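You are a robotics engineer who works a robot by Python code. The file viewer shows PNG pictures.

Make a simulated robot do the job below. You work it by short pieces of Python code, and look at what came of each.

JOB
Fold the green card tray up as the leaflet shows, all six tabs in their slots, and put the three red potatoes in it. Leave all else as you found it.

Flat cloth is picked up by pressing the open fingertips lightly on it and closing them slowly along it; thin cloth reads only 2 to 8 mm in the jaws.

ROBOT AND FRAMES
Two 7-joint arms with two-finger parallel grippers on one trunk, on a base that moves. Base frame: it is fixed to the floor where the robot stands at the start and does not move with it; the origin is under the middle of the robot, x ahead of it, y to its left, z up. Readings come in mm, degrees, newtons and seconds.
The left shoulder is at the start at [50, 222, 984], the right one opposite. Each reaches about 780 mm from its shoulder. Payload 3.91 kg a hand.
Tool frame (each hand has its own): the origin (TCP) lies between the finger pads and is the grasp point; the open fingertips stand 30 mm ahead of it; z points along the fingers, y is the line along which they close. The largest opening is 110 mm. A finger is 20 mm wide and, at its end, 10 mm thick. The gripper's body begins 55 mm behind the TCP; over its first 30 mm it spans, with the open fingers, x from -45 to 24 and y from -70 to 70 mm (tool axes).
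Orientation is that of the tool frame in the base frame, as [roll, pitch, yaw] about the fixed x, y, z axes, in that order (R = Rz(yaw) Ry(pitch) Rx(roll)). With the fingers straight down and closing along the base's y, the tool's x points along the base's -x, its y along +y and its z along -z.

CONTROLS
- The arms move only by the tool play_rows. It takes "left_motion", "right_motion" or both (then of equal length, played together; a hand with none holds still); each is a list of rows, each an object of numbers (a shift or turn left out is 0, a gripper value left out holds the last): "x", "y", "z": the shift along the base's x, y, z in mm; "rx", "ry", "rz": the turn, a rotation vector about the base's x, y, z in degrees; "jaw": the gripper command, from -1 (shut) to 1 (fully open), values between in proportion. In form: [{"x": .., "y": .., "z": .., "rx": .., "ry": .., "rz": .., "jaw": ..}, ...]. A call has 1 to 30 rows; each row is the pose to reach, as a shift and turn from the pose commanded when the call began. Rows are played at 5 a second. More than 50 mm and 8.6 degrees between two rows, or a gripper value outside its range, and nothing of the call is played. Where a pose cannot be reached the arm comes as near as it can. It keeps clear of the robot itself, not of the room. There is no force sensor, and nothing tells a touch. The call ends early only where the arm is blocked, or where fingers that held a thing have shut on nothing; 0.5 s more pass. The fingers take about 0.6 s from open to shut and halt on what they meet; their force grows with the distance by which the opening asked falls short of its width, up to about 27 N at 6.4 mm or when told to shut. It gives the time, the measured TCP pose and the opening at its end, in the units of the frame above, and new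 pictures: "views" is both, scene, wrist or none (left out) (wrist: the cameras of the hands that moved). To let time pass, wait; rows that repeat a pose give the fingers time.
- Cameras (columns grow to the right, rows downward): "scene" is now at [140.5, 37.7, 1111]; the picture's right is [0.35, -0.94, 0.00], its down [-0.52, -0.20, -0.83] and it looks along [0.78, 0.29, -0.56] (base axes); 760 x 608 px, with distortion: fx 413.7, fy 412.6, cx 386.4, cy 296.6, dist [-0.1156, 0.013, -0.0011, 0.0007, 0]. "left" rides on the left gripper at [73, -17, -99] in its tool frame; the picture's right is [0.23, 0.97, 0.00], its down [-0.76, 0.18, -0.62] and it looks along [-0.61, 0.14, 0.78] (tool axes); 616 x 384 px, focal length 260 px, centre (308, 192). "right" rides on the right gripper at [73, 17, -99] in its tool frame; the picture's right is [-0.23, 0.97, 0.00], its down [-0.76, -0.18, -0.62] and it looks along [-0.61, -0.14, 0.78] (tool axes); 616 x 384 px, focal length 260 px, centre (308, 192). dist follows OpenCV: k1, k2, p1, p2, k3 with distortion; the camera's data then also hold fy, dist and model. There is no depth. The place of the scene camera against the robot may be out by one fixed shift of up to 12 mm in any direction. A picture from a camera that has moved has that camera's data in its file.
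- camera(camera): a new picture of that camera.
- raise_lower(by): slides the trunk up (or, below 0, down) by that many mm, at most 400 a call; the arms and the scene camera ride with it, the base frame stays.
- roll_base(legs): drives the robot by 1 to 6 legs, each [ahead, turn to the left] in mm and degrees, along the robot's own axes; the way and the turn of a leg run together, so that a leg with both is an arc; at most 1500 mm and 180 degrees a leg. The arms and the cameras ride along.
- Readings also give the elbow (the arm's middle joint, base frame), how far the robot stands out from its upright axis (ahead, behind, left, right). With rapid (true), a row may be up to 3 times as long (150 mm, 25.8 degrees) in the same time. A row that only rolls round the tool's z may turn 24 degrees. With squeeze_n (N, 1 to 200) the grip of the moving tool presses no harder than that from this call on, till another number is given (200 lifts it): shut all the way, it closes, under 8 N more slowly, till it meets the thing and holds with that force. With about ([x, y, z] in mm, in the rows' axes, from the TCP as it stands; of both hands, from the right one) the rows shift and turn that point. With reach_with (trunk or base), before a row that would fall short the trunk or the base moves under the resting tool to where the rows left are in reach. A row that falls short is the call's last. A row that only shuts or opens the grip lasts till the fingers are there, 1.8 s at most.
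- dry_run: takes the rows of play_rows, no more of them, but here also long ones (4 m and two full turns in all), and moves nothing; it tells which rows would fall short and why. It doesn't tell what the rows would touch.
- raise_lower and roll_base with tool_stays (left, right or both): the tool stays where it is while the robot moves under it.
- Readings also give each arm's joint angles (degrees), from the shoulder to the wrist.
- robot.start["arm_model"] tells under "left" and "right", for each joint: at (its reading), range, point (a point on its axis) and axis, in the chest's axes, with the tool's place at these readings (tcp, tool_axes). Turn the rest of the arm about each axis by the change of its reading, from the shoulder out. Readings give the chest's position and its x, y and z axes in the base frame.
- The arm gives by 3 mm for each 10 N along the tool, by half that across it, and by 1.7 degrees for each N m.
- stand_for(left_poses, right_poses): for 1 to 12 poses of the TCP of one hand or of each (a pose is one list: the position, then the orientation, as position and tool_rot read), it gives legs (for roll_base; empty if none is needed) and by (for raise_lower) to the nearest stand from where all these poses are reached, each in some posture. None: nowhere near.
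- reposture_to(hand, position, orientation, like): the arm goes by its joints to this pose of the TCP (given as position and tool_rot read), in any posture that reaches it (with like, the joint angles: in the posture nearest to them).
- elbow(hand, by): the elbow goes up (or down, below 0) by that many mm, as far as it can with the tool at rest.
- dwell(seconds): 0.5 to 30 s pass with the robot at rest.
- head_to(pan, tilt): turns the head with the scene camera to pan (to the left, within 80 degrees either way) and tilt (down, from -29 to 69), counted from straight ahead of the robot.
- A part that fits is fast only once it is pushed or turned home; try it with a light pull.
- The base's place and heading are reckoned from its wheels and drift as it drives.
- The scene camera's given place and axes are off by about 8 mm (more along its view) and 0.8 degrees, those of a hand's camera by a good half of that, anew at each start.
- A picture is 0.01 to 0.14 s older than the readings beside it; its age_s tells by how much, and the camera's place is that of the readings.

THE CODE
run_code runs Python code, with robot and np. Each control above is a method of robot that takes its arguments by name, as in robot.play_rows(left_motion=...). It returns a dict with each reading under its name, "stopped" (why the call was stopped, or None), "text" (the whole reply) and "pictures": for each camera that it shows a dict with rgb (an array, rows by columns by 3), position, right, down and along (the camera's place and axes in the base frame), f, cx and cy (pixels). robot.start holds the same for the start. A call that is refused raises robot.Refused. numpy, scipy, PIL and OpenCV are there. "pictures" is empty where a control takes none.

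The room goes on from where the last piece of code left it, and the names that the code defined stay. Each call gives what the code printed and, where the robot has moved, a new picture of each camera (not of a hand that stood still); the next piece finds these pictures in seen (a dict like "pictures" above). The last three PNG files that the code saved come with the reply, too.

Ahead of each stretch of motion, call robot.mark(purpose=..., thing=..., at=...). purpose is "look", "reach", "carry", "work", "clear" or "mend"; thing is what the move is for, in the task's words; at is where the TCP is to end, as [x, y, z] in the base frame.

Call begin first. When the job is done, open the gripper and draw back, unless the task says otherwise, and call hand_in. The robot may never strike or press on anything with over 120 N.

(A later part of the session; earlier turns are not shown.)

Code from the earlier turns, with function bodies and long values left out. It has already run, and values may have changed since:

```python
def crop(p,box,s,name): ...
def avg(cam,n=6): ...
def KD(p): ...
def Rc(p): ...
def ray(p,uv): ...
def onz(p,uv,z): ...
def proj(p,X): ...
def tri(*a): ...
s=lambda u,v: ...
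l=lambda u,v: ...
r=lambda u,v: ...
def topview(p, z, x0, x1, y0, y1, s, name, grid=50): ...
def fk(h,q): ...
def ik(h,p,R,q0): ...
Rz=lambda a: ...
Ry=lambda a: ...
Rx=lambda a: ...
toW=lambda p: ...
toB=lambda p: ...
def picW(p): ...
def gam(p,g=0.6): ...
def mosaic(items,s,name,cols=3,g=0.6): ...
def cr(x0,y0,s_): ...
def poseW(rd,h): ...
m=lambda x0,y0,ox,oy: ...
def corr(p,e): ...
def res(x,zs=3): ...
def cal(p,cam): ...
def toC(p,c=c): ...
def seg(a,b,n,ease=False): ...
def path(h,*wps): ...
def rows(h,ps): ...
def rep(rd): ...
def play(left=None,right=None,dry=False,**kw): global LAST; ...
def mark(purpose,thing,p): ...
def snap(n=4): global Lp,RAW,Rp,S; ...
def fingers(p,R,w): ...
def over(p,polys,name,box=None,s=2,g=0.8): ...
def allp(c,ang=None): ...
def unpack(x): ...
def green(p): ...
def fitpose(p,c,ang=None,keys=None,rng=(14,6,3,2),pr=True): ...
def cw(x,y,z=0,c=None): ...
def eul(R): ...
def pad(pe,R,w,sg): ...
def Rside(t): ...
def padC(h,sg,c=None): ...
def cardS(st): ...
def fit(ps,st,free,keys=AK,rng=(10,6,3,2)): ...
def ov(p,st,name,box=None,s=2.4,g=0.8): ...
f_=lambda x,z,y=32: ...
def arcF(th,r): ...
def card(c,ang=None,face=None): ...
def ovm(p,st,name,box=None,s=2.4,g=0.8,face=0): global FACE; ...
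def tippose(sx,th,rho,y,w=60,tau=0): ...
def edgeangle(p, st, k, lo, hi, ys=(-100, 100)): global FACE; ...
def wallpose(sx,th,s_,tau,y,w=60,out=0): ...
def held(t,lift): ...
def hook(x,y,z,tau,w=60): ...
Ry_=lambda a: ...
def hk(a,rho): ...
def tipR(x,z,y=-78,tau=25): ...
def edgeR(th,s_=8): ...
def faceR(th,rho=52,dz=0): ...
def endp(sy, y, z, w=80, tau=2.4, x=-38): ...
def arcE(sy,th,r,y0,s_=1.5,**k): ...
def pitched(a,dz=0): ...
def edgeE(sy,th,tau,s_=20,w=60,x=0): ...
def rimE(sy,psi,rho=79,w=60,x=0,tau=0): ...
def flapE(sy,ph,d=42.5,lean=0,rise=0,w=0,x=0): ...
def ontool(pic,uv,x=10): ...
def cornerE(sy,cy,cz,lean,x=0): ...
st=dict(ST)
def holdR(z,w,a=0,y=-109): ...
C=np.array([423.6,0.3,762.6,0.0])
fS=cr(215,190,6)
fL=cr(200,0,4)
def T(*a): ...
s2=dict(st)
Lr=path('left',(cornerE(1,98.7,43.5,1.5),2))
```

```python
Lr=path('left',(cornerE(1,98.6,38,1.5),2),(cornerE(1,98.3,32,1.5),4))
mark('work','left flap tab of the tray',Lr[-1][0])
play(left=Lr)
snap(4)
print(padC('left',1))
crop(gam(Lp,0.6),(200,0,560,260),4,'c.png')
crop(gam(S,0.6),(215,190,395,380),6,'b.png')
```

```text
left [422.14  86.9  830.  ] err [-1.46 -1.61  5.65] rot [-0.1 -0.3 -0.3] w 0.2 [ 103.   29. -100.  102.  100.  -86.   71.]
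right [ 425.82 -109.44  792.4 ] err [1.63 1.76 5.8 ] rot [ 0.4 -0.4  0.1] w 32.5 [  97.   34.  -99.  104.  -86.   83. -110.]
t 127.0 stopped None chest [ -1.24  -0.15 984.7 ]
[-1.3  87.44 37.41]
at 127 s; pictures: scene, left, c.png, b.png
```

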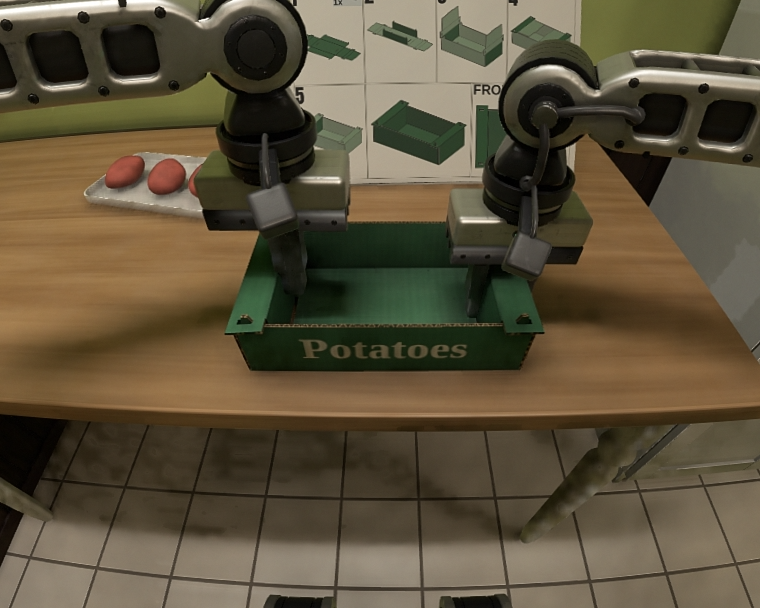

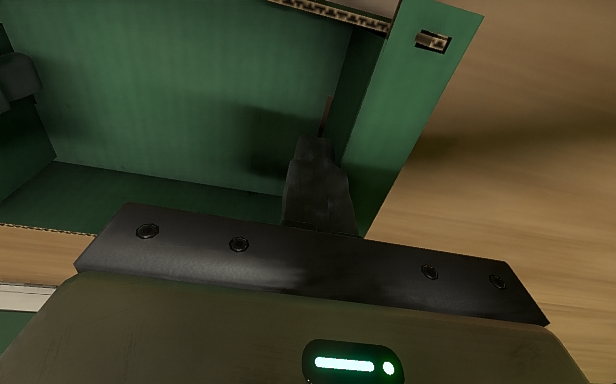

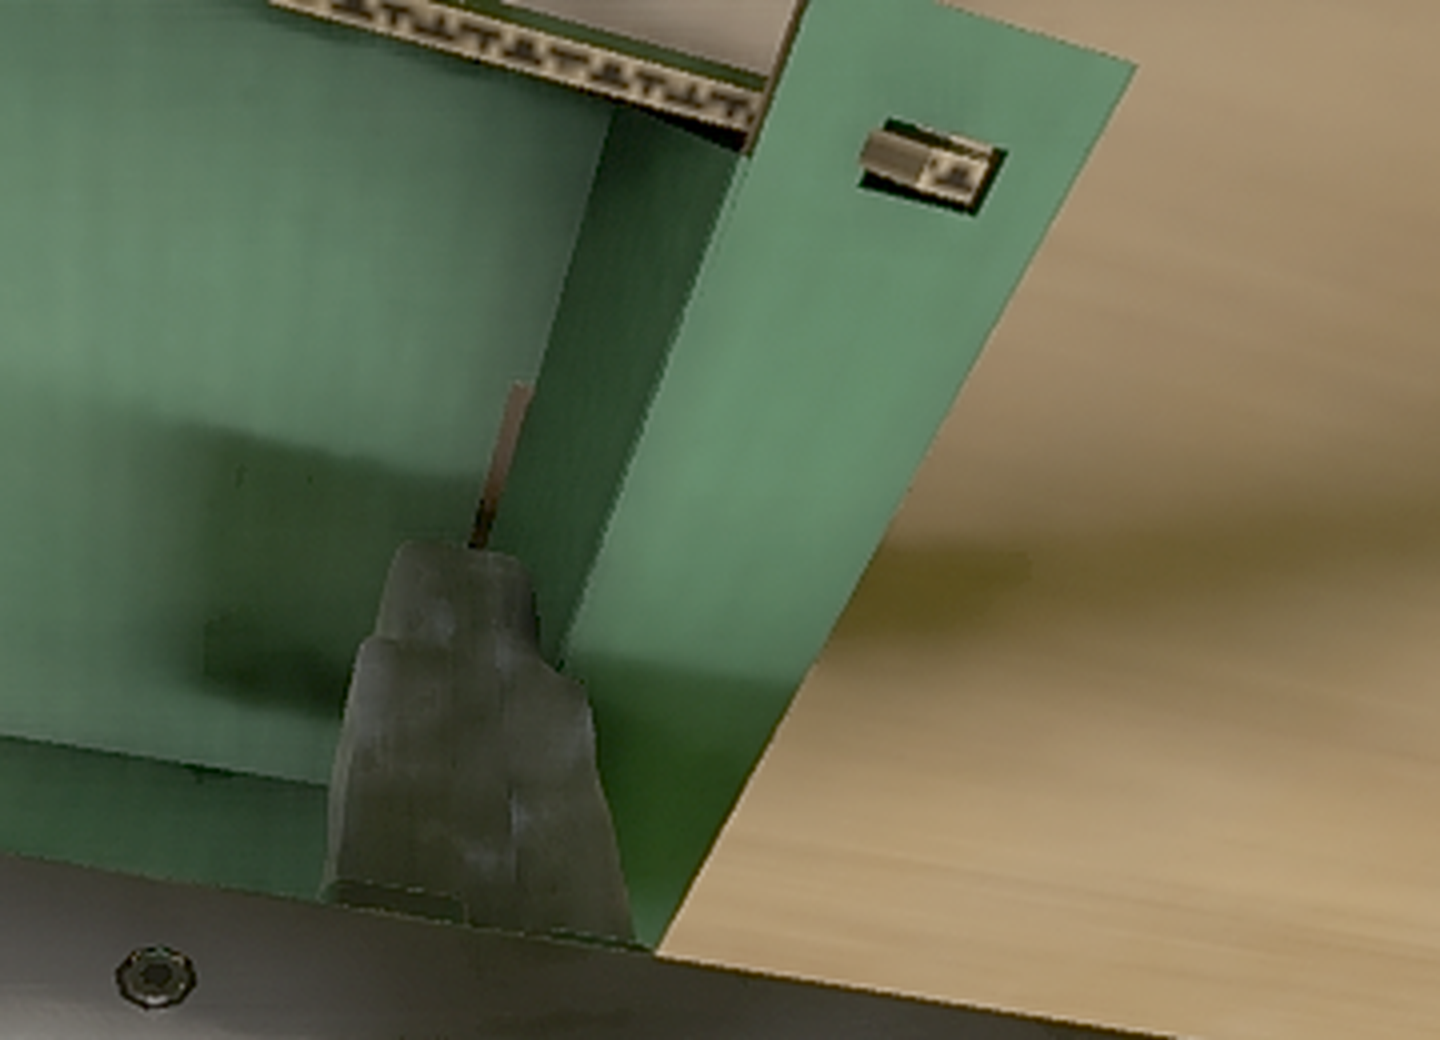

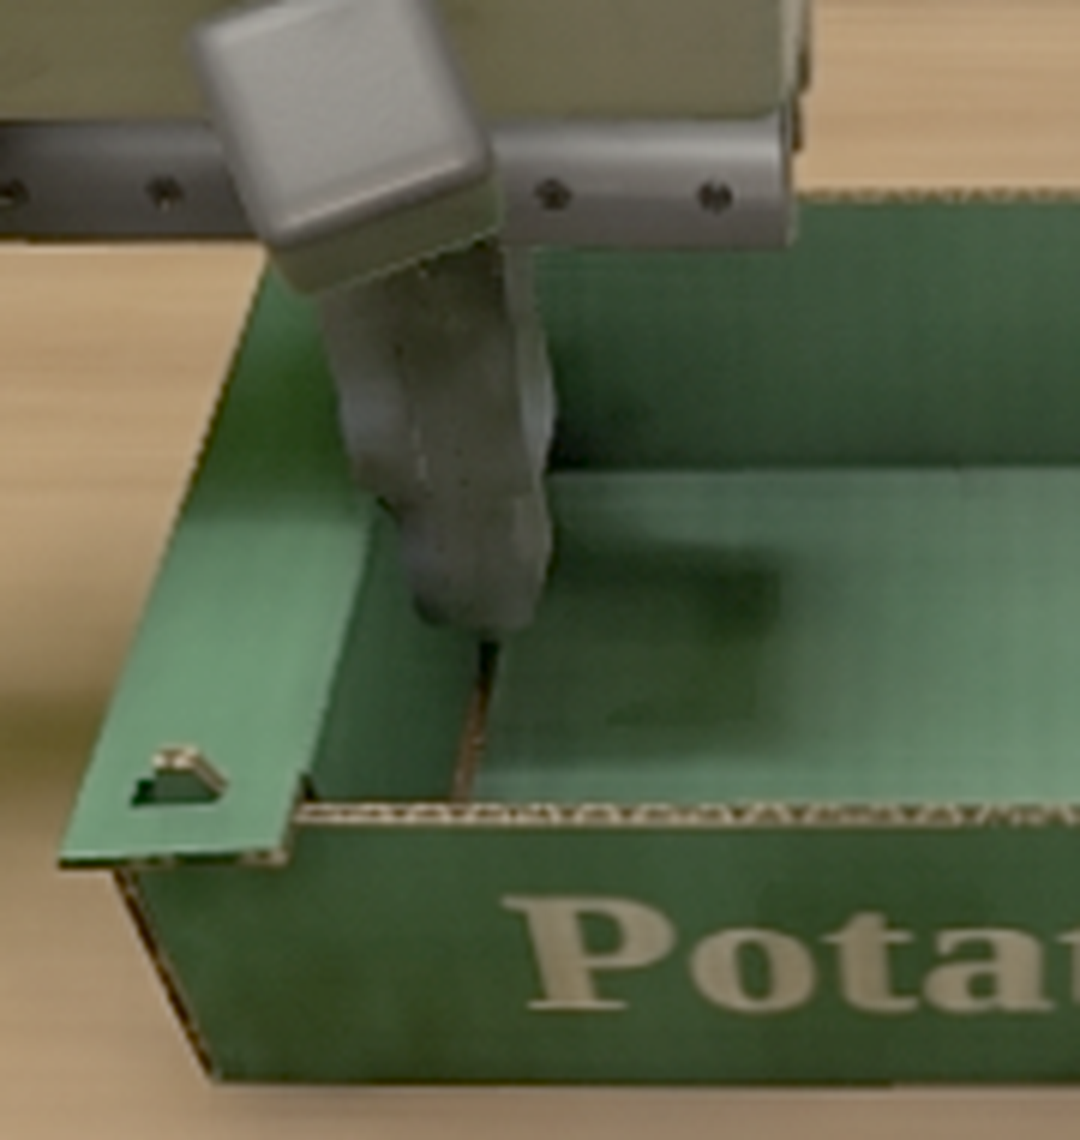

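```python
snap(8)
crop(gam(Lp,0.5),(300,70,370,150),14,'c.png')
crop(gam(S,0.6),(215,280,315,350),14,'b.png')
fL=cr(200,0,4)
print(toC(onz(Lp,fL(513,381),762.6),C),toC(onz(Lp,fL(534,386),762.6),C),toC(onz(Lp,fL(484,490),762.6),C),toC(onz(Lp,fL(502,492),762.6),C))
```

```text
[-23.13  94.43   0.  ] [-23.08  97.96   0.  ] [-4.12 94.5   0.  ] [-4.42 97.63  0.  ]
at 127 s; pictures: c.png, b.png
```

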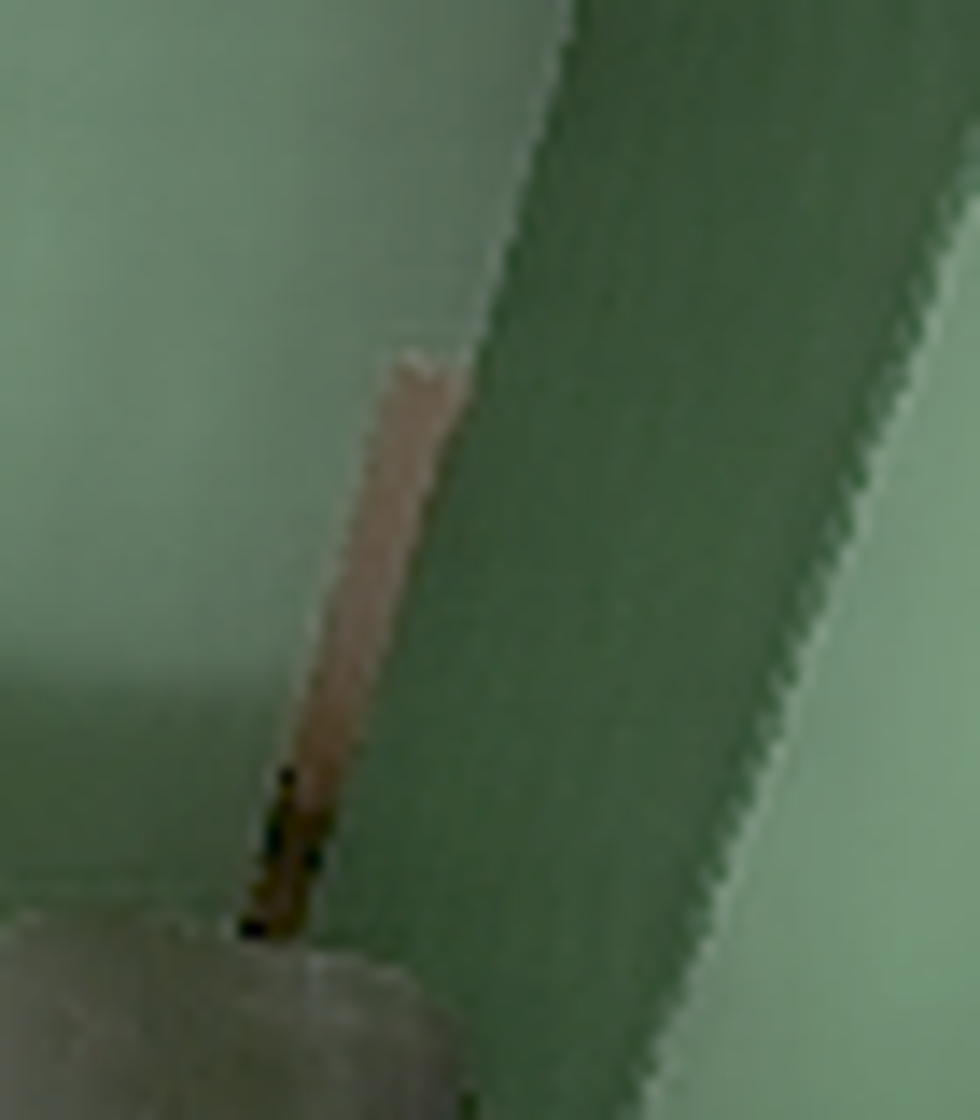

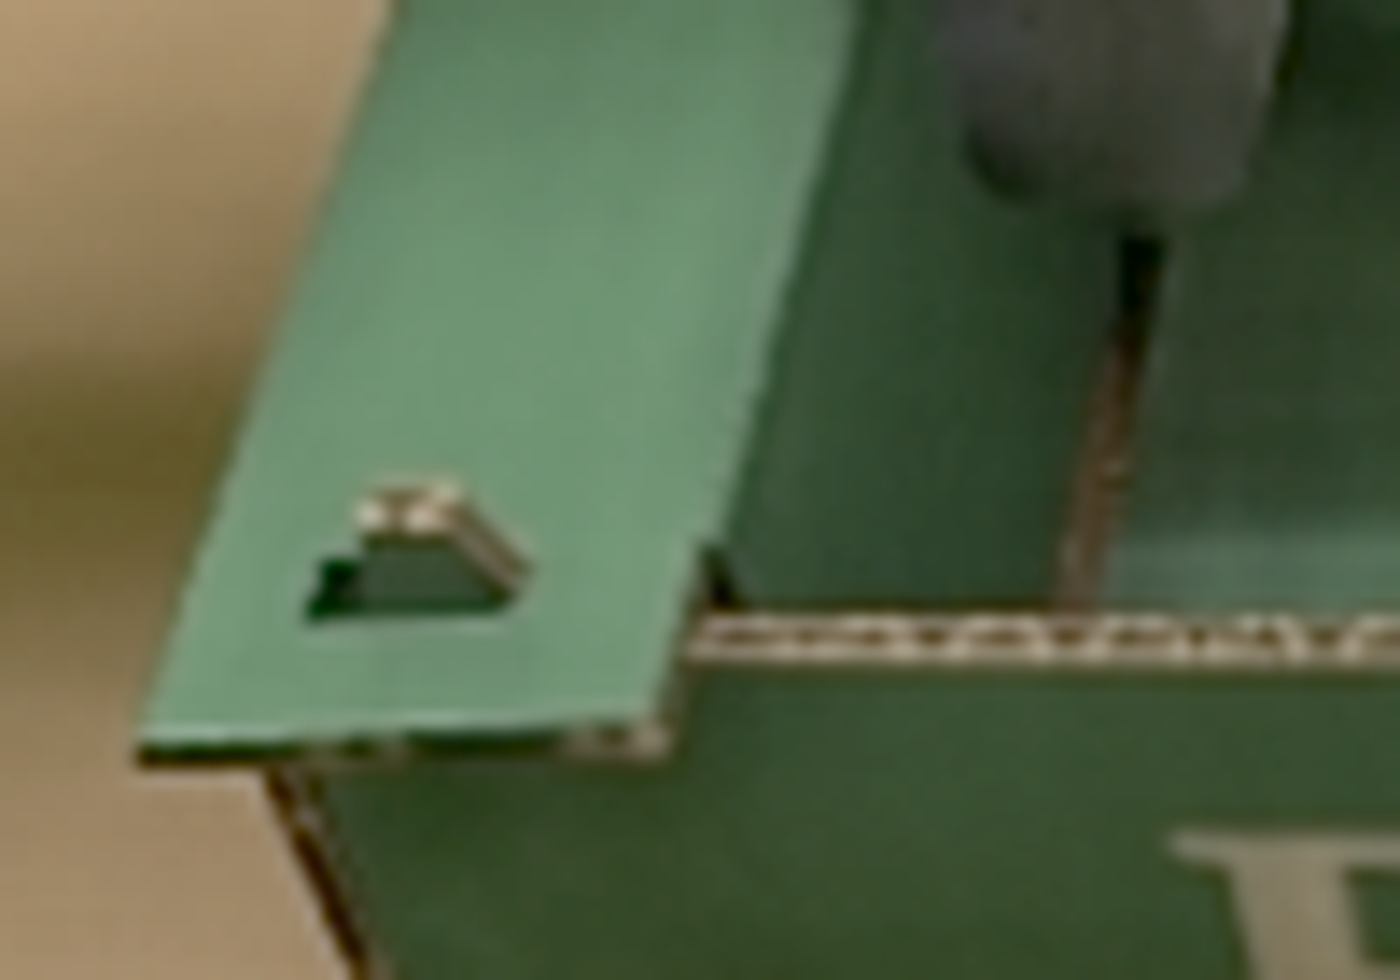

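```python
Lr=path('left',(cornerE(1,96.6,37,1.5),3))
mark('mend','left flap tab of the tray',Lr[-1][0])
play(left=Lr)
snap(6)
print(padC('left',1))
crop(gam(Lp,0.5),(290,70,380,190),10,'c.png')
crop(gam(S,0.6),(215,260,315,350),12,'b.png')
```

```text
left [422.23  86.87 830.  ] err [-1.37  0.05  0.65] rot [-0.  -0.1 -0.1] w 0.2 [ 103.   29. -100.  102.  100.  -86.   72.]
right [ 425.82 -109.44  792.4 ] err [1.63 1.76 5.8 ] rot [ 0.4 -0.4  0.1] w 32.5 [  97.   34.  -99.  105.  -86.   83. -110.]
t 127.7 stopped None chest [ -0.82   0.11 984.5 ]
[-1.32 87.45 37.41]
at 128 s; pictures: scene, c.png, b.png
```

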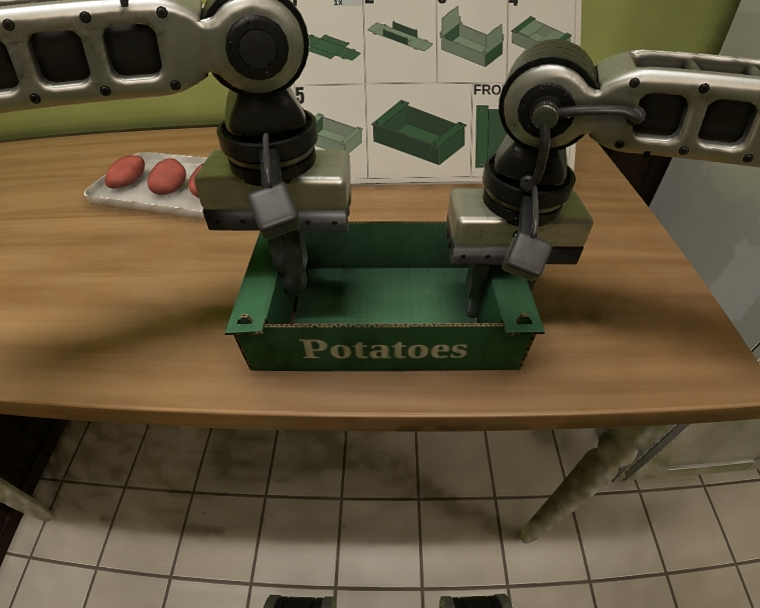

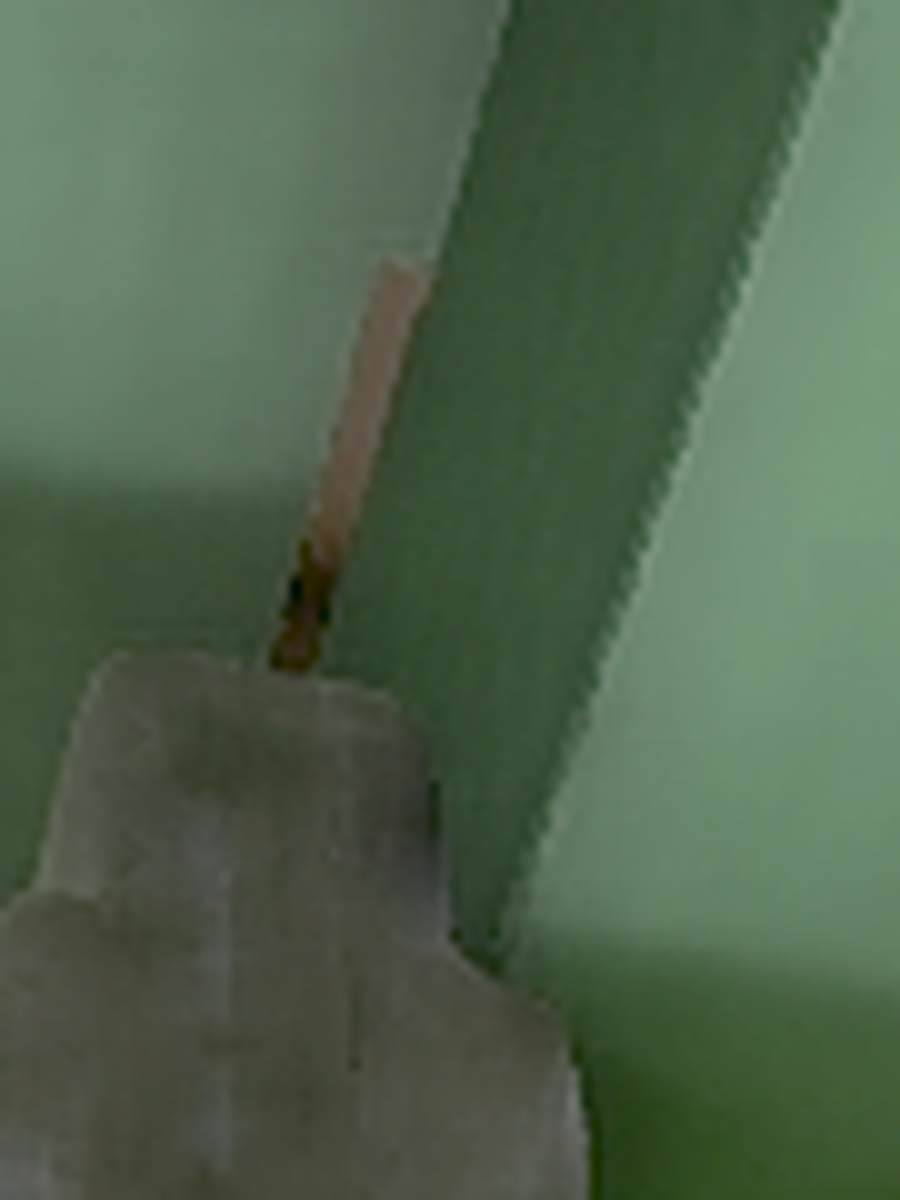

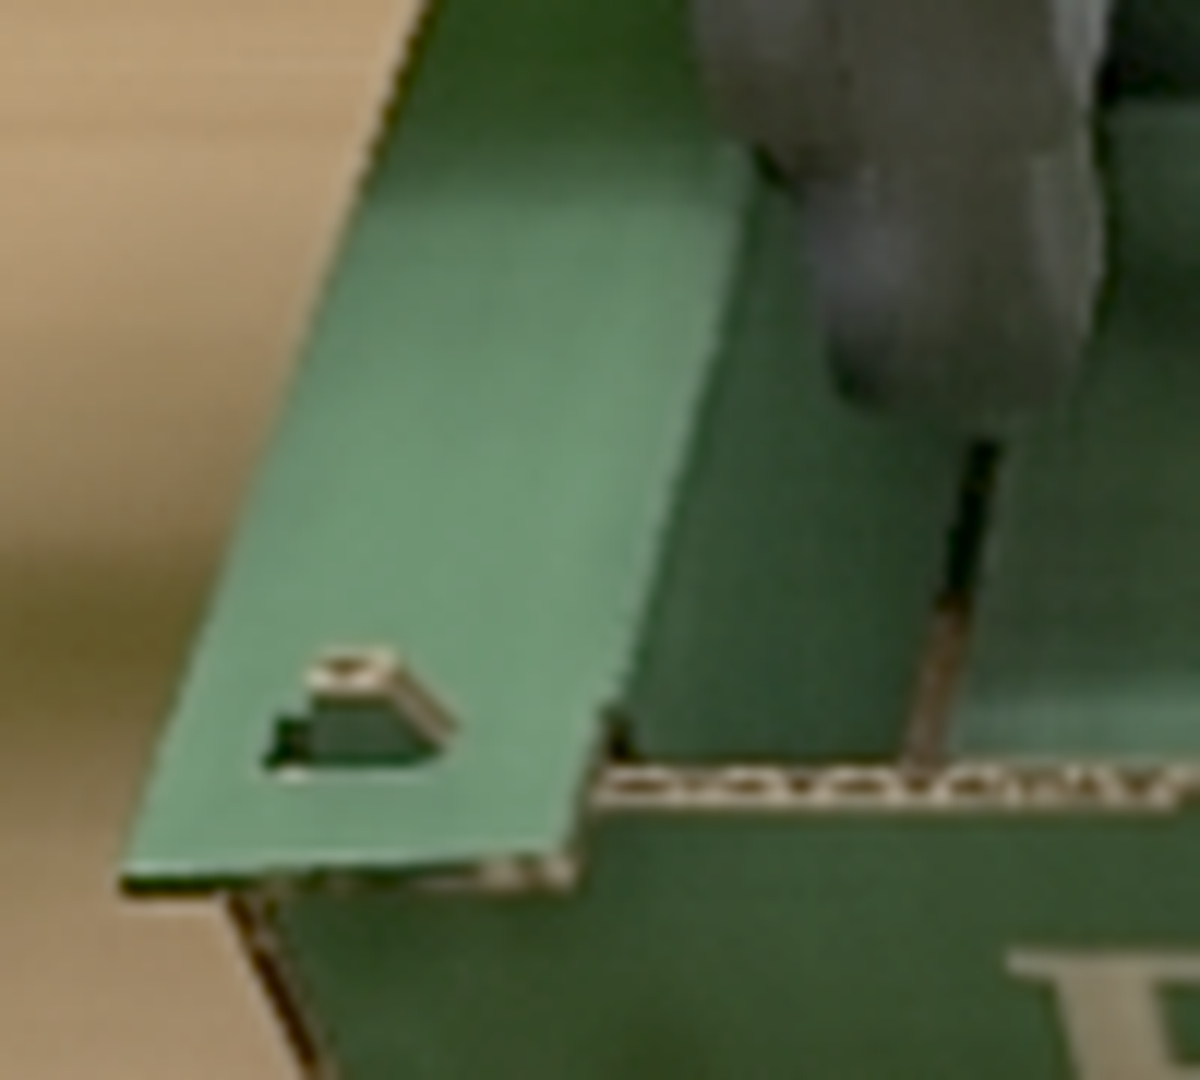

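```python
Lr=path('left',(cornerE(1,95.2,38.5,1.5),2))
mark('mend','left flap tab of the tray',Lr[-1][0])
play(left=Lr)
snap(6)
print(padC('left',1))
crop(gam(Lp,0.5),(290,70,380,190),10,'c.png')
crop(gam(S,0.6),(215,260,315,350),12,'b.png')
```

```text
left [422.4   87.02 831.6 ] err [-1.2   1.6   0.75] rot [-0.  -0.2 -0.2] w 0.2 [ 104.   28. -100.  102.  100.  -86.   72.]
right [ 425.82 -109.44  792.4 ] err [1.63 1.76 5.8 ] rot [ 0.4 -0.4  0. ] w 32.5 [  97.   34.  -99.  105.  -86.   83. -110.]
t 128.4 stopped None chest [ -0.69   0.16 984.6 ]
[-1.1  87.6  39.01]
at 128 s; pictures: scene, c.png, b.png
```

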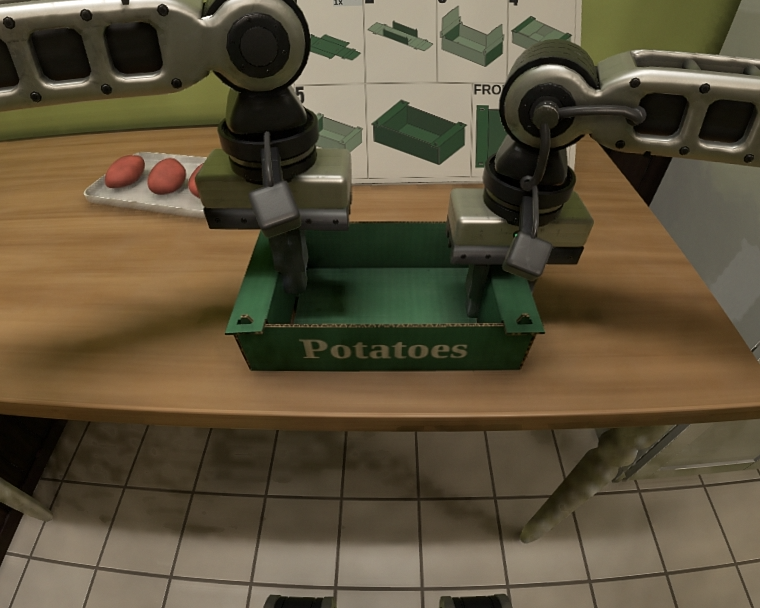

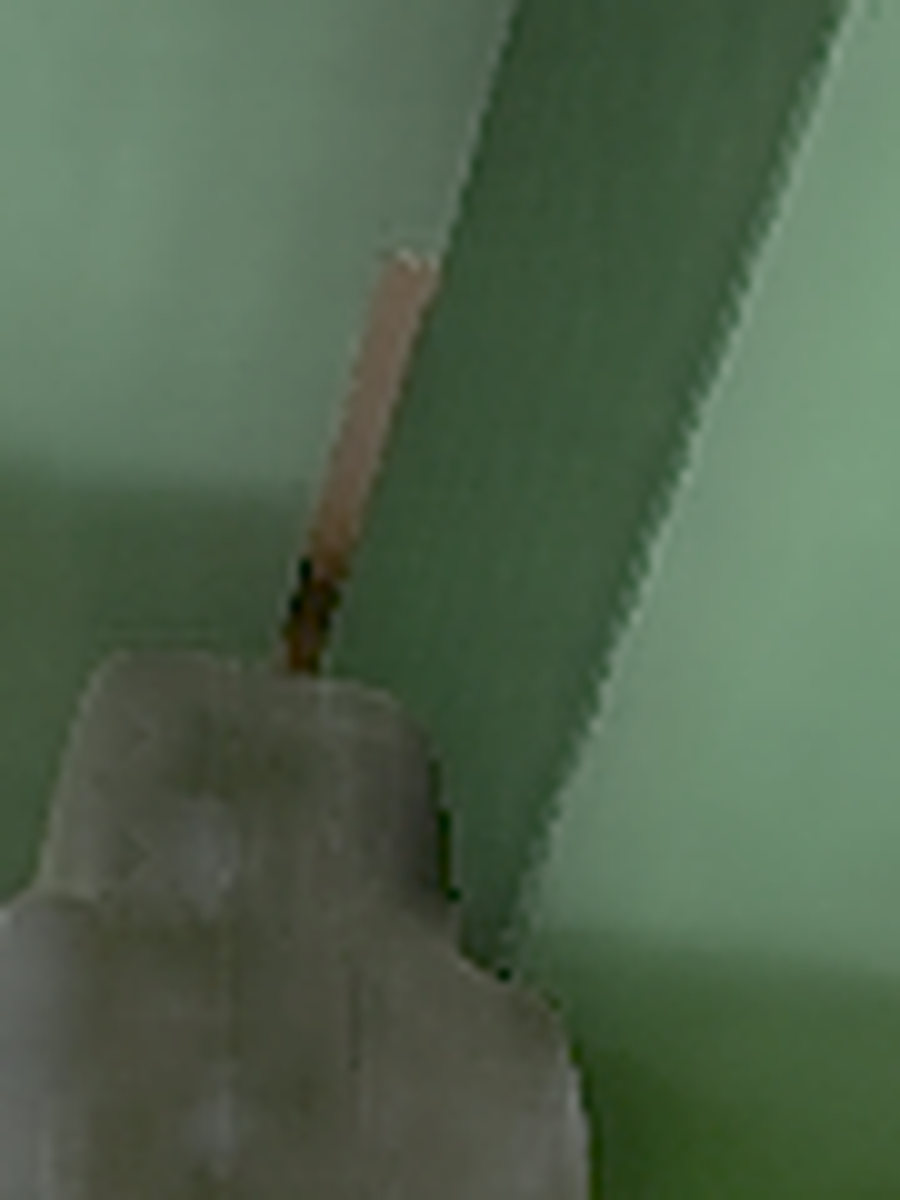

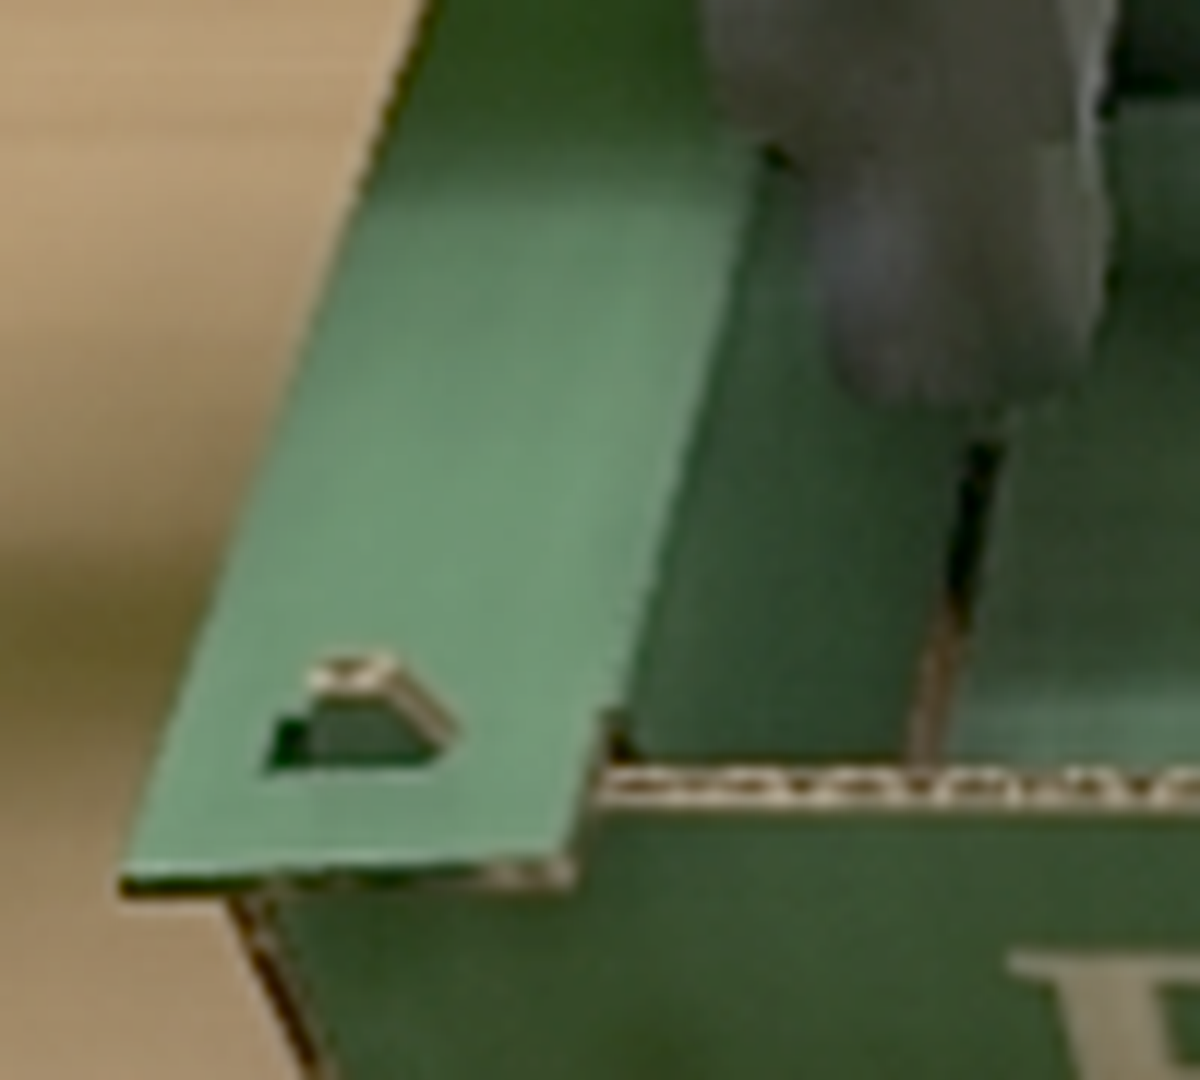

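```python
Lr=path('left',(cornerE(1,93.8,38.5,1.5),2))
mark('mend','left flap tab of the tray',Lr[-1][0])
play(left=Lr)
snap(6)
print(padC('left',1))
crop(gam(Lp,0.5),(290,70,380,190),10,'c.png')
crop(gam(S,0.6),(215,260,315,350),12,'b.png')
```

```text
left [421.79  84.14 831.4 ] err [-1.81  0.12  0.55] rot [-0.1 -0.2 -0.1] w 0.2 [ 103.   28. -100.  102.  100.  -86.   72.]
right [ 425.78 -109.53  792.4 ] err [1.59 1.67 5.8 ] rot [ 0.5 -0.4  0. ] w 32.5 [  97.   34.  -99.  105.  -86.   83. -110.]
t 129.1 stopped None chest [ -0.43   0.28 984.8 ]
[-1.7  84.67 38.81]
at 129 s; pictures: scene, c.png, b.png
```

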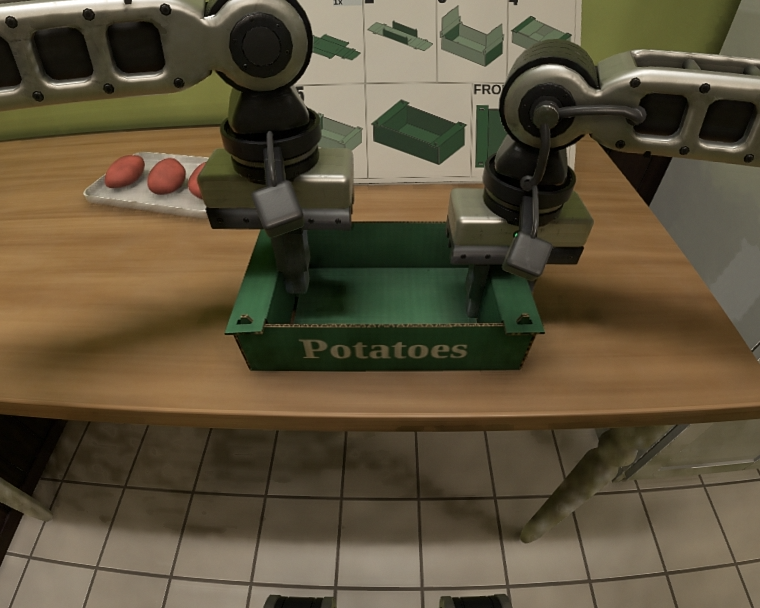

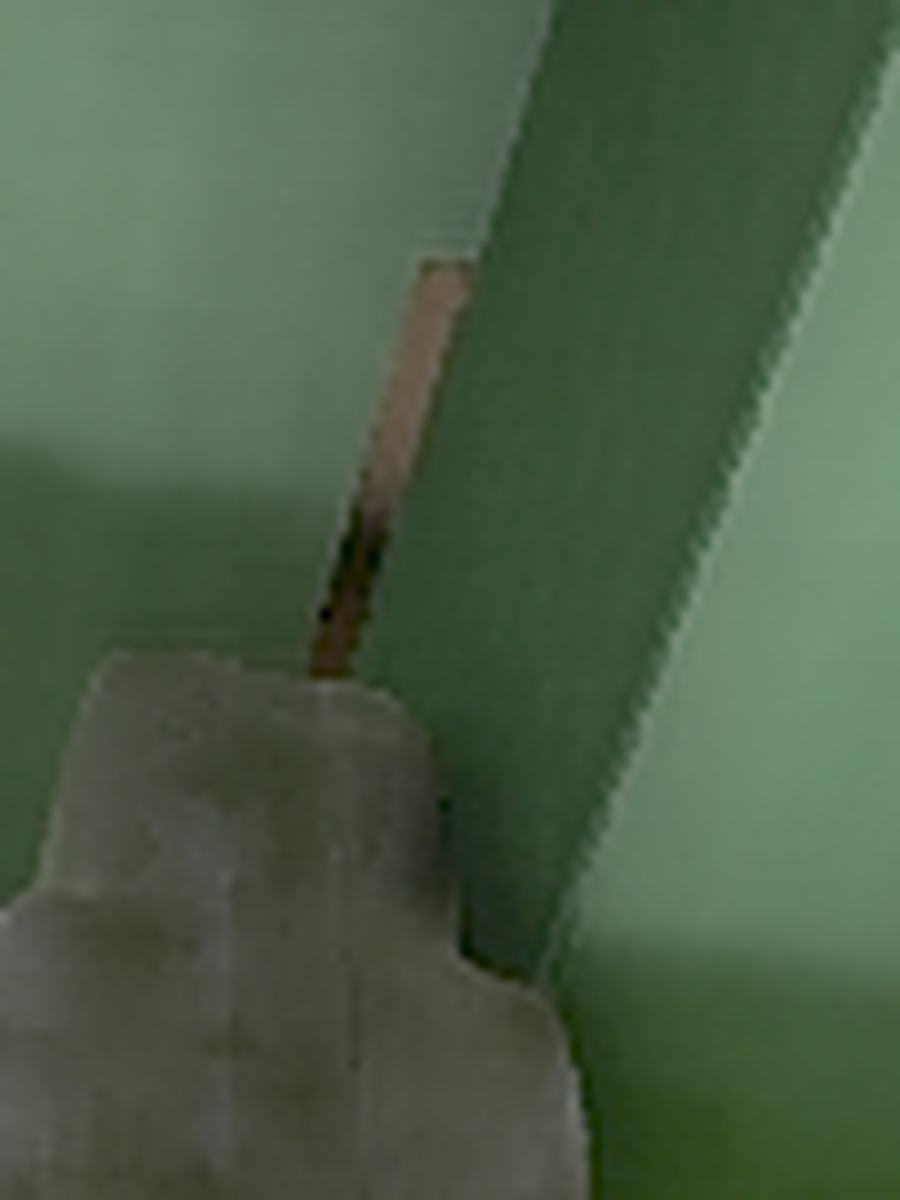

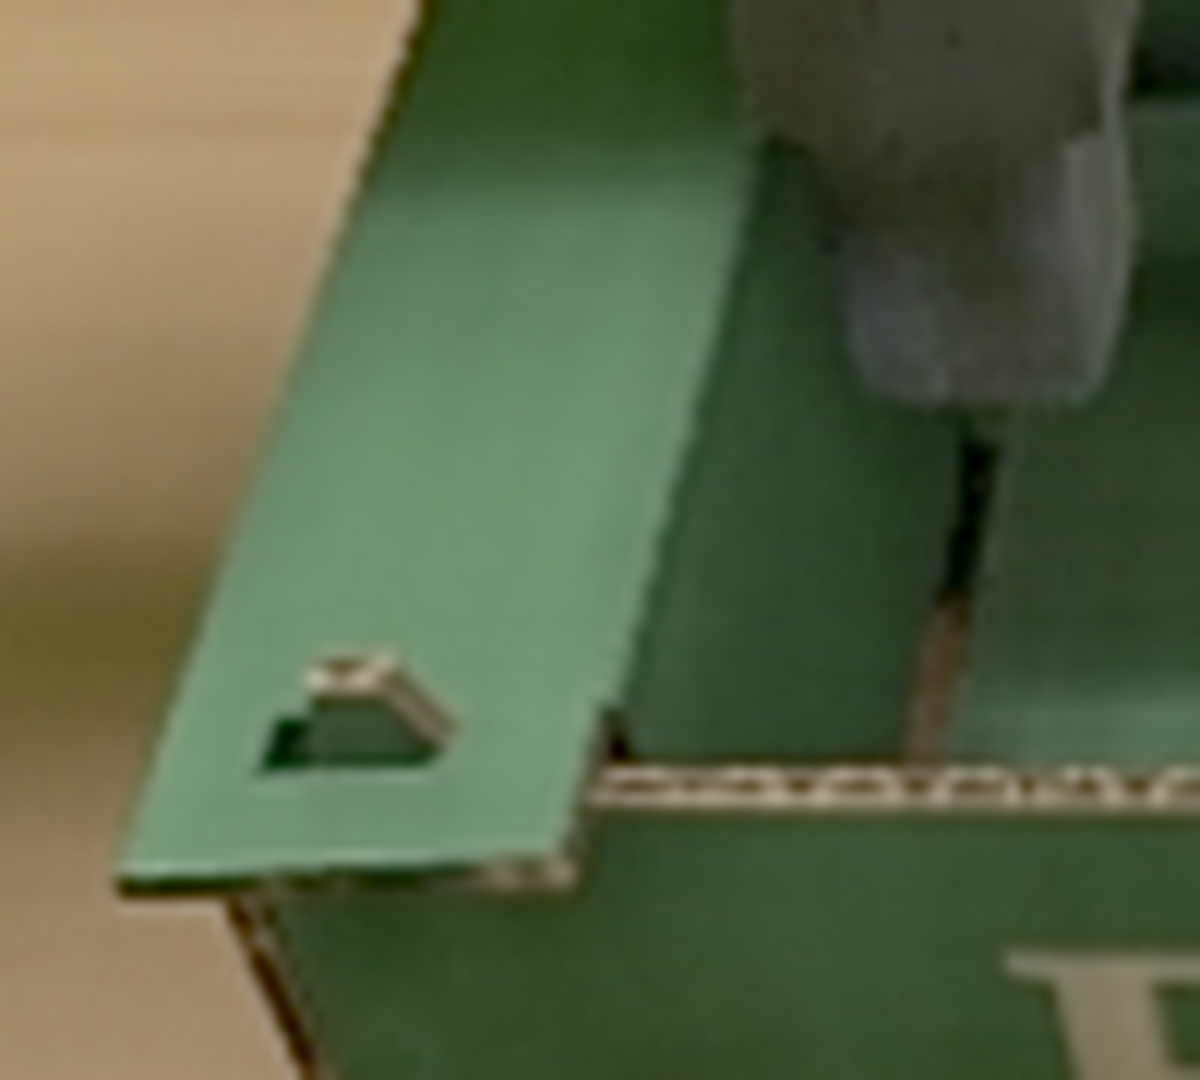

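```python
Lr=path('left',(cornerE(1,94.5,40,-3.5),2),(cornerE(1,97.6,41,-3.5),2),(cornerE(1,97.6,44,-3.5),2))
mark('mend','left flap tab of the tray',Lr[-1][0])
play(left=Lr)
snap(6)
print(padC('left',1))
crop(gam(Lp,0.5),(270,70,380,190),10,'c.png')
crop(gam(S,0.6),(215,260,315,350),12,'b.png')
```

```text
left [421.91  87.42 834.7 ] err [-1.69 -3.03 -2.41] rot [-0.5 -0.3 -0.2] w 0.2 [102.  32. -98. 104. 101. -83.  70.]
right [ 425.72 -109.4   792.4 ] err [1.53 1.8  5.8 ] rot [ 1.  -0.4  0.3] w 32.5 [  97.   34.  -99.  105.  -86.   83. -111.]
t 130.6 stopped None chest [ -0.26  -0.11 984.8 ]
[-1.54 85.13 42.17]
at 131 s; pictures: scene, left, c.png, b.png
```

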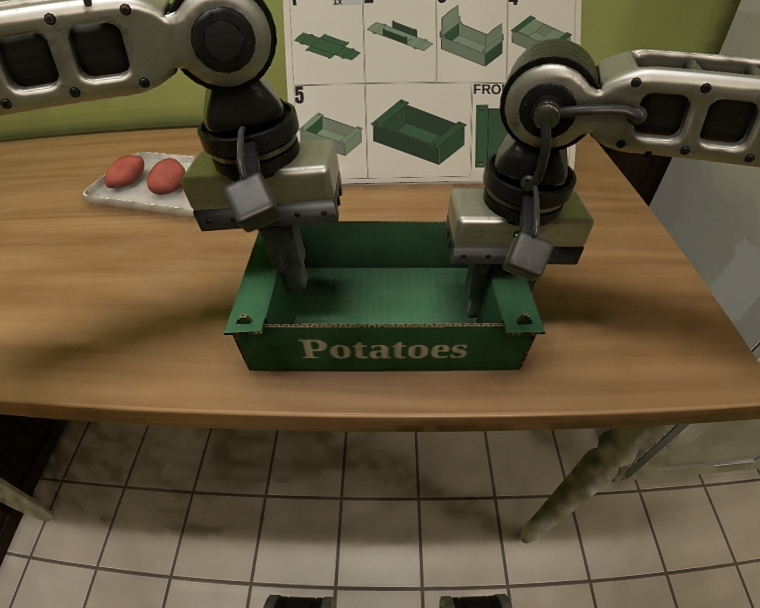

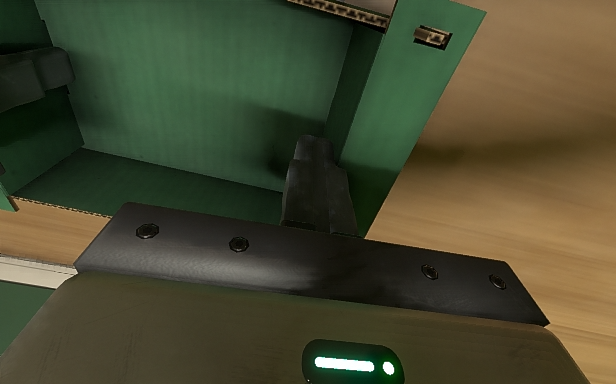

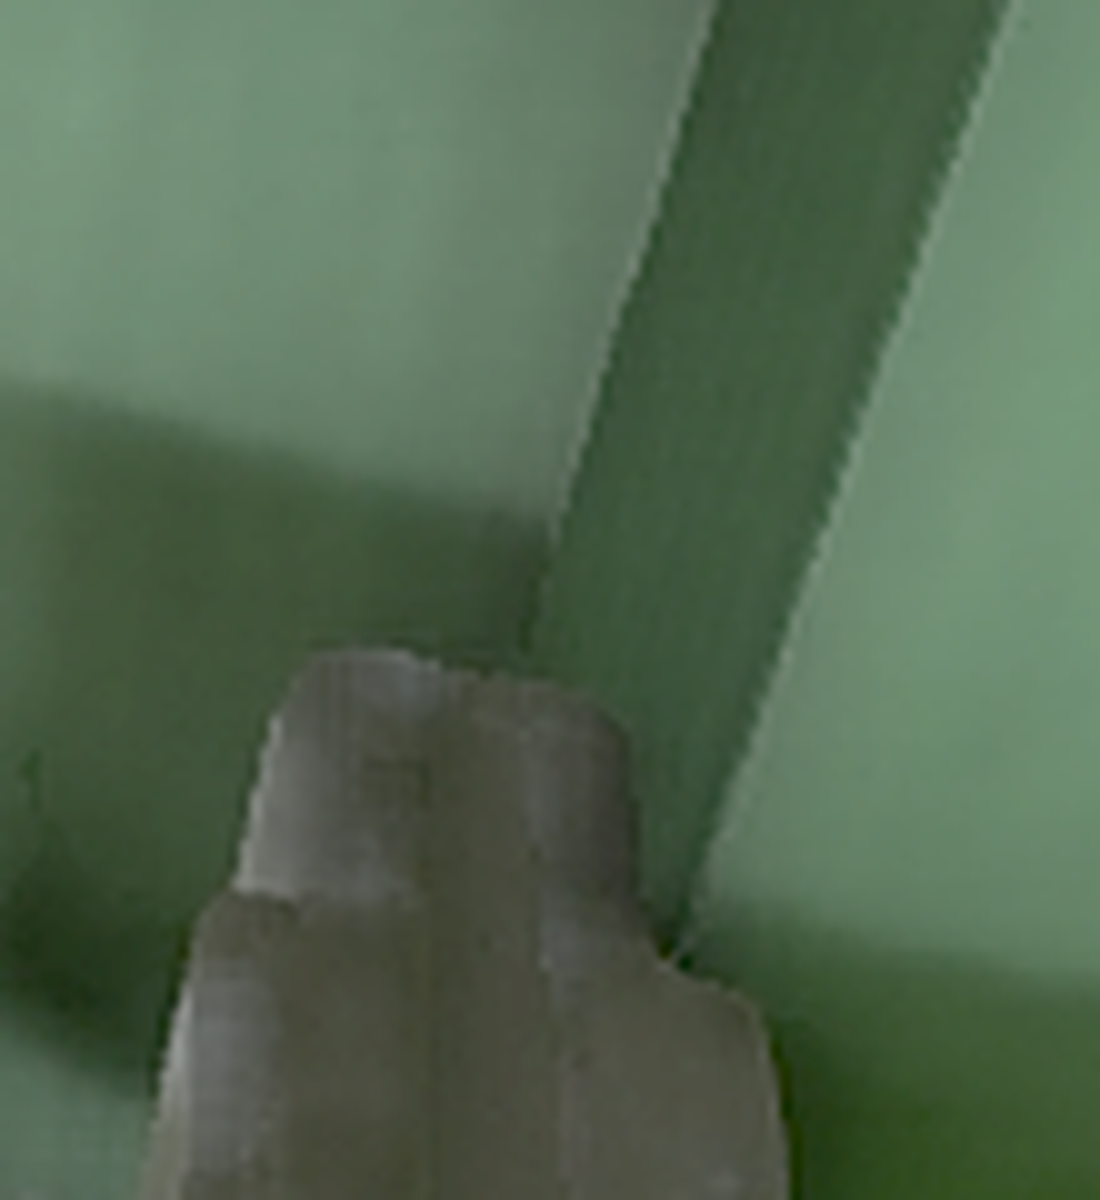

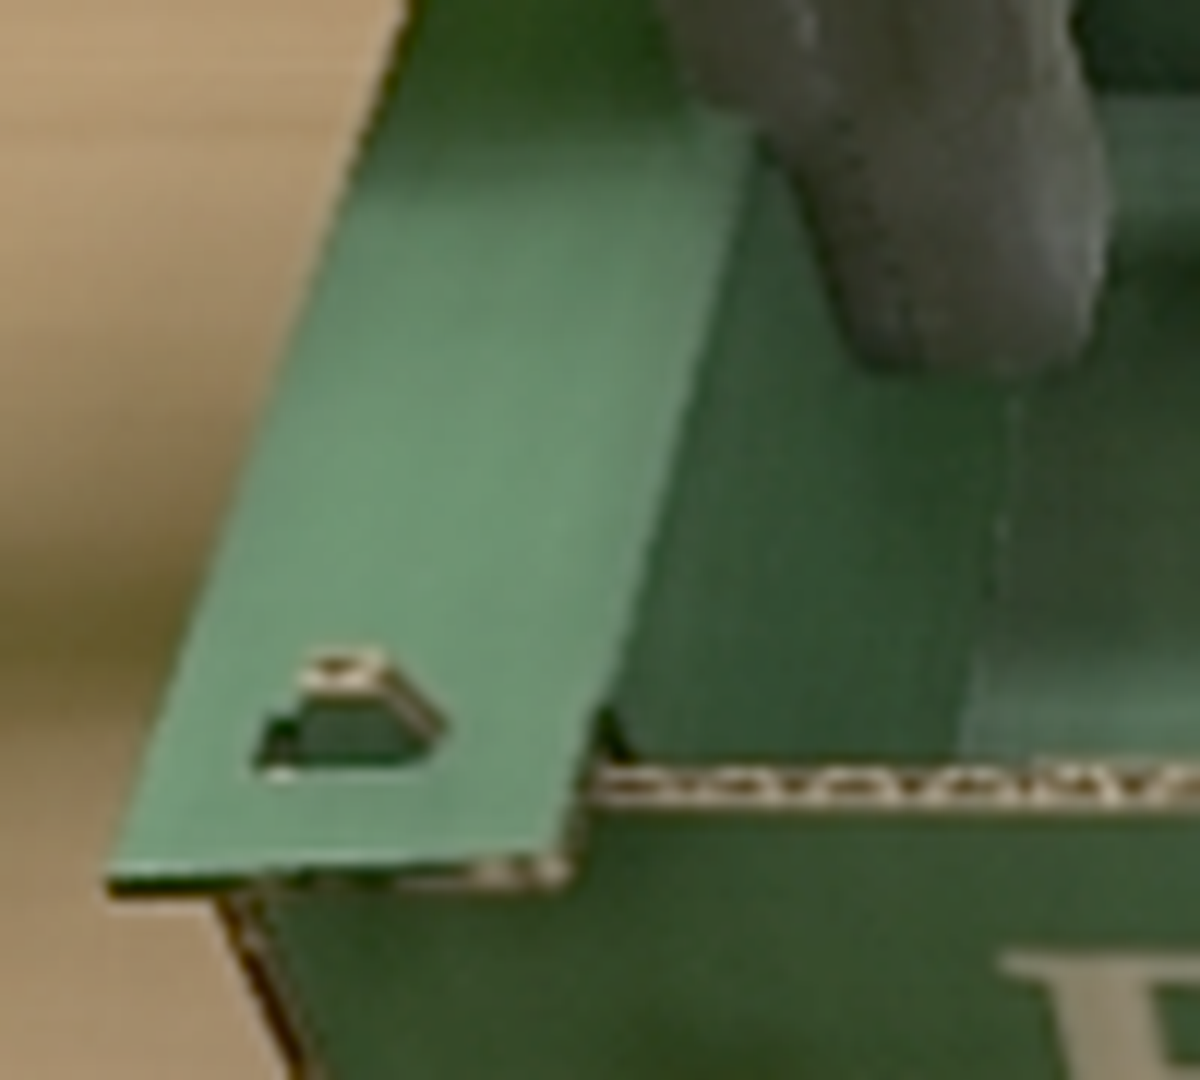

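```python
Lr=path('left',(cornerE(1,97.6,36.5,0),4))
mark('work','left flap tab of the tray',Lr[-1][0])
play(left=Lr)
snap(6)
print(padC('left',1))
crop(gam(Lp,0.5),(270,70,380,190),10,'c.png')
crop(gam(S,0.6),(215,260,315,350),12,'b.png')
```

```text
left [422.51  87.3  832.5 ] err [-1.09 -1.3   3.4 ] rot [-0.4 -0.1 -0.3] w 0.2 [103.  30. -99. 102. 100. -85.  71.]
right [ 425.81 -108.9   792.3 ] err [1.62 2.3  5.7 ] rot [ 0.4 -0.2  0.1] w 32.5 [  97.   34.  -99.  104.  -86.   83. -110.]
t 131.7 stopped None chest [ -0.74   0.29 984.9 ]
[-1.04 86.89 39.9 ]
at 132 s; pictures: scene, left, c.png, b.png
```

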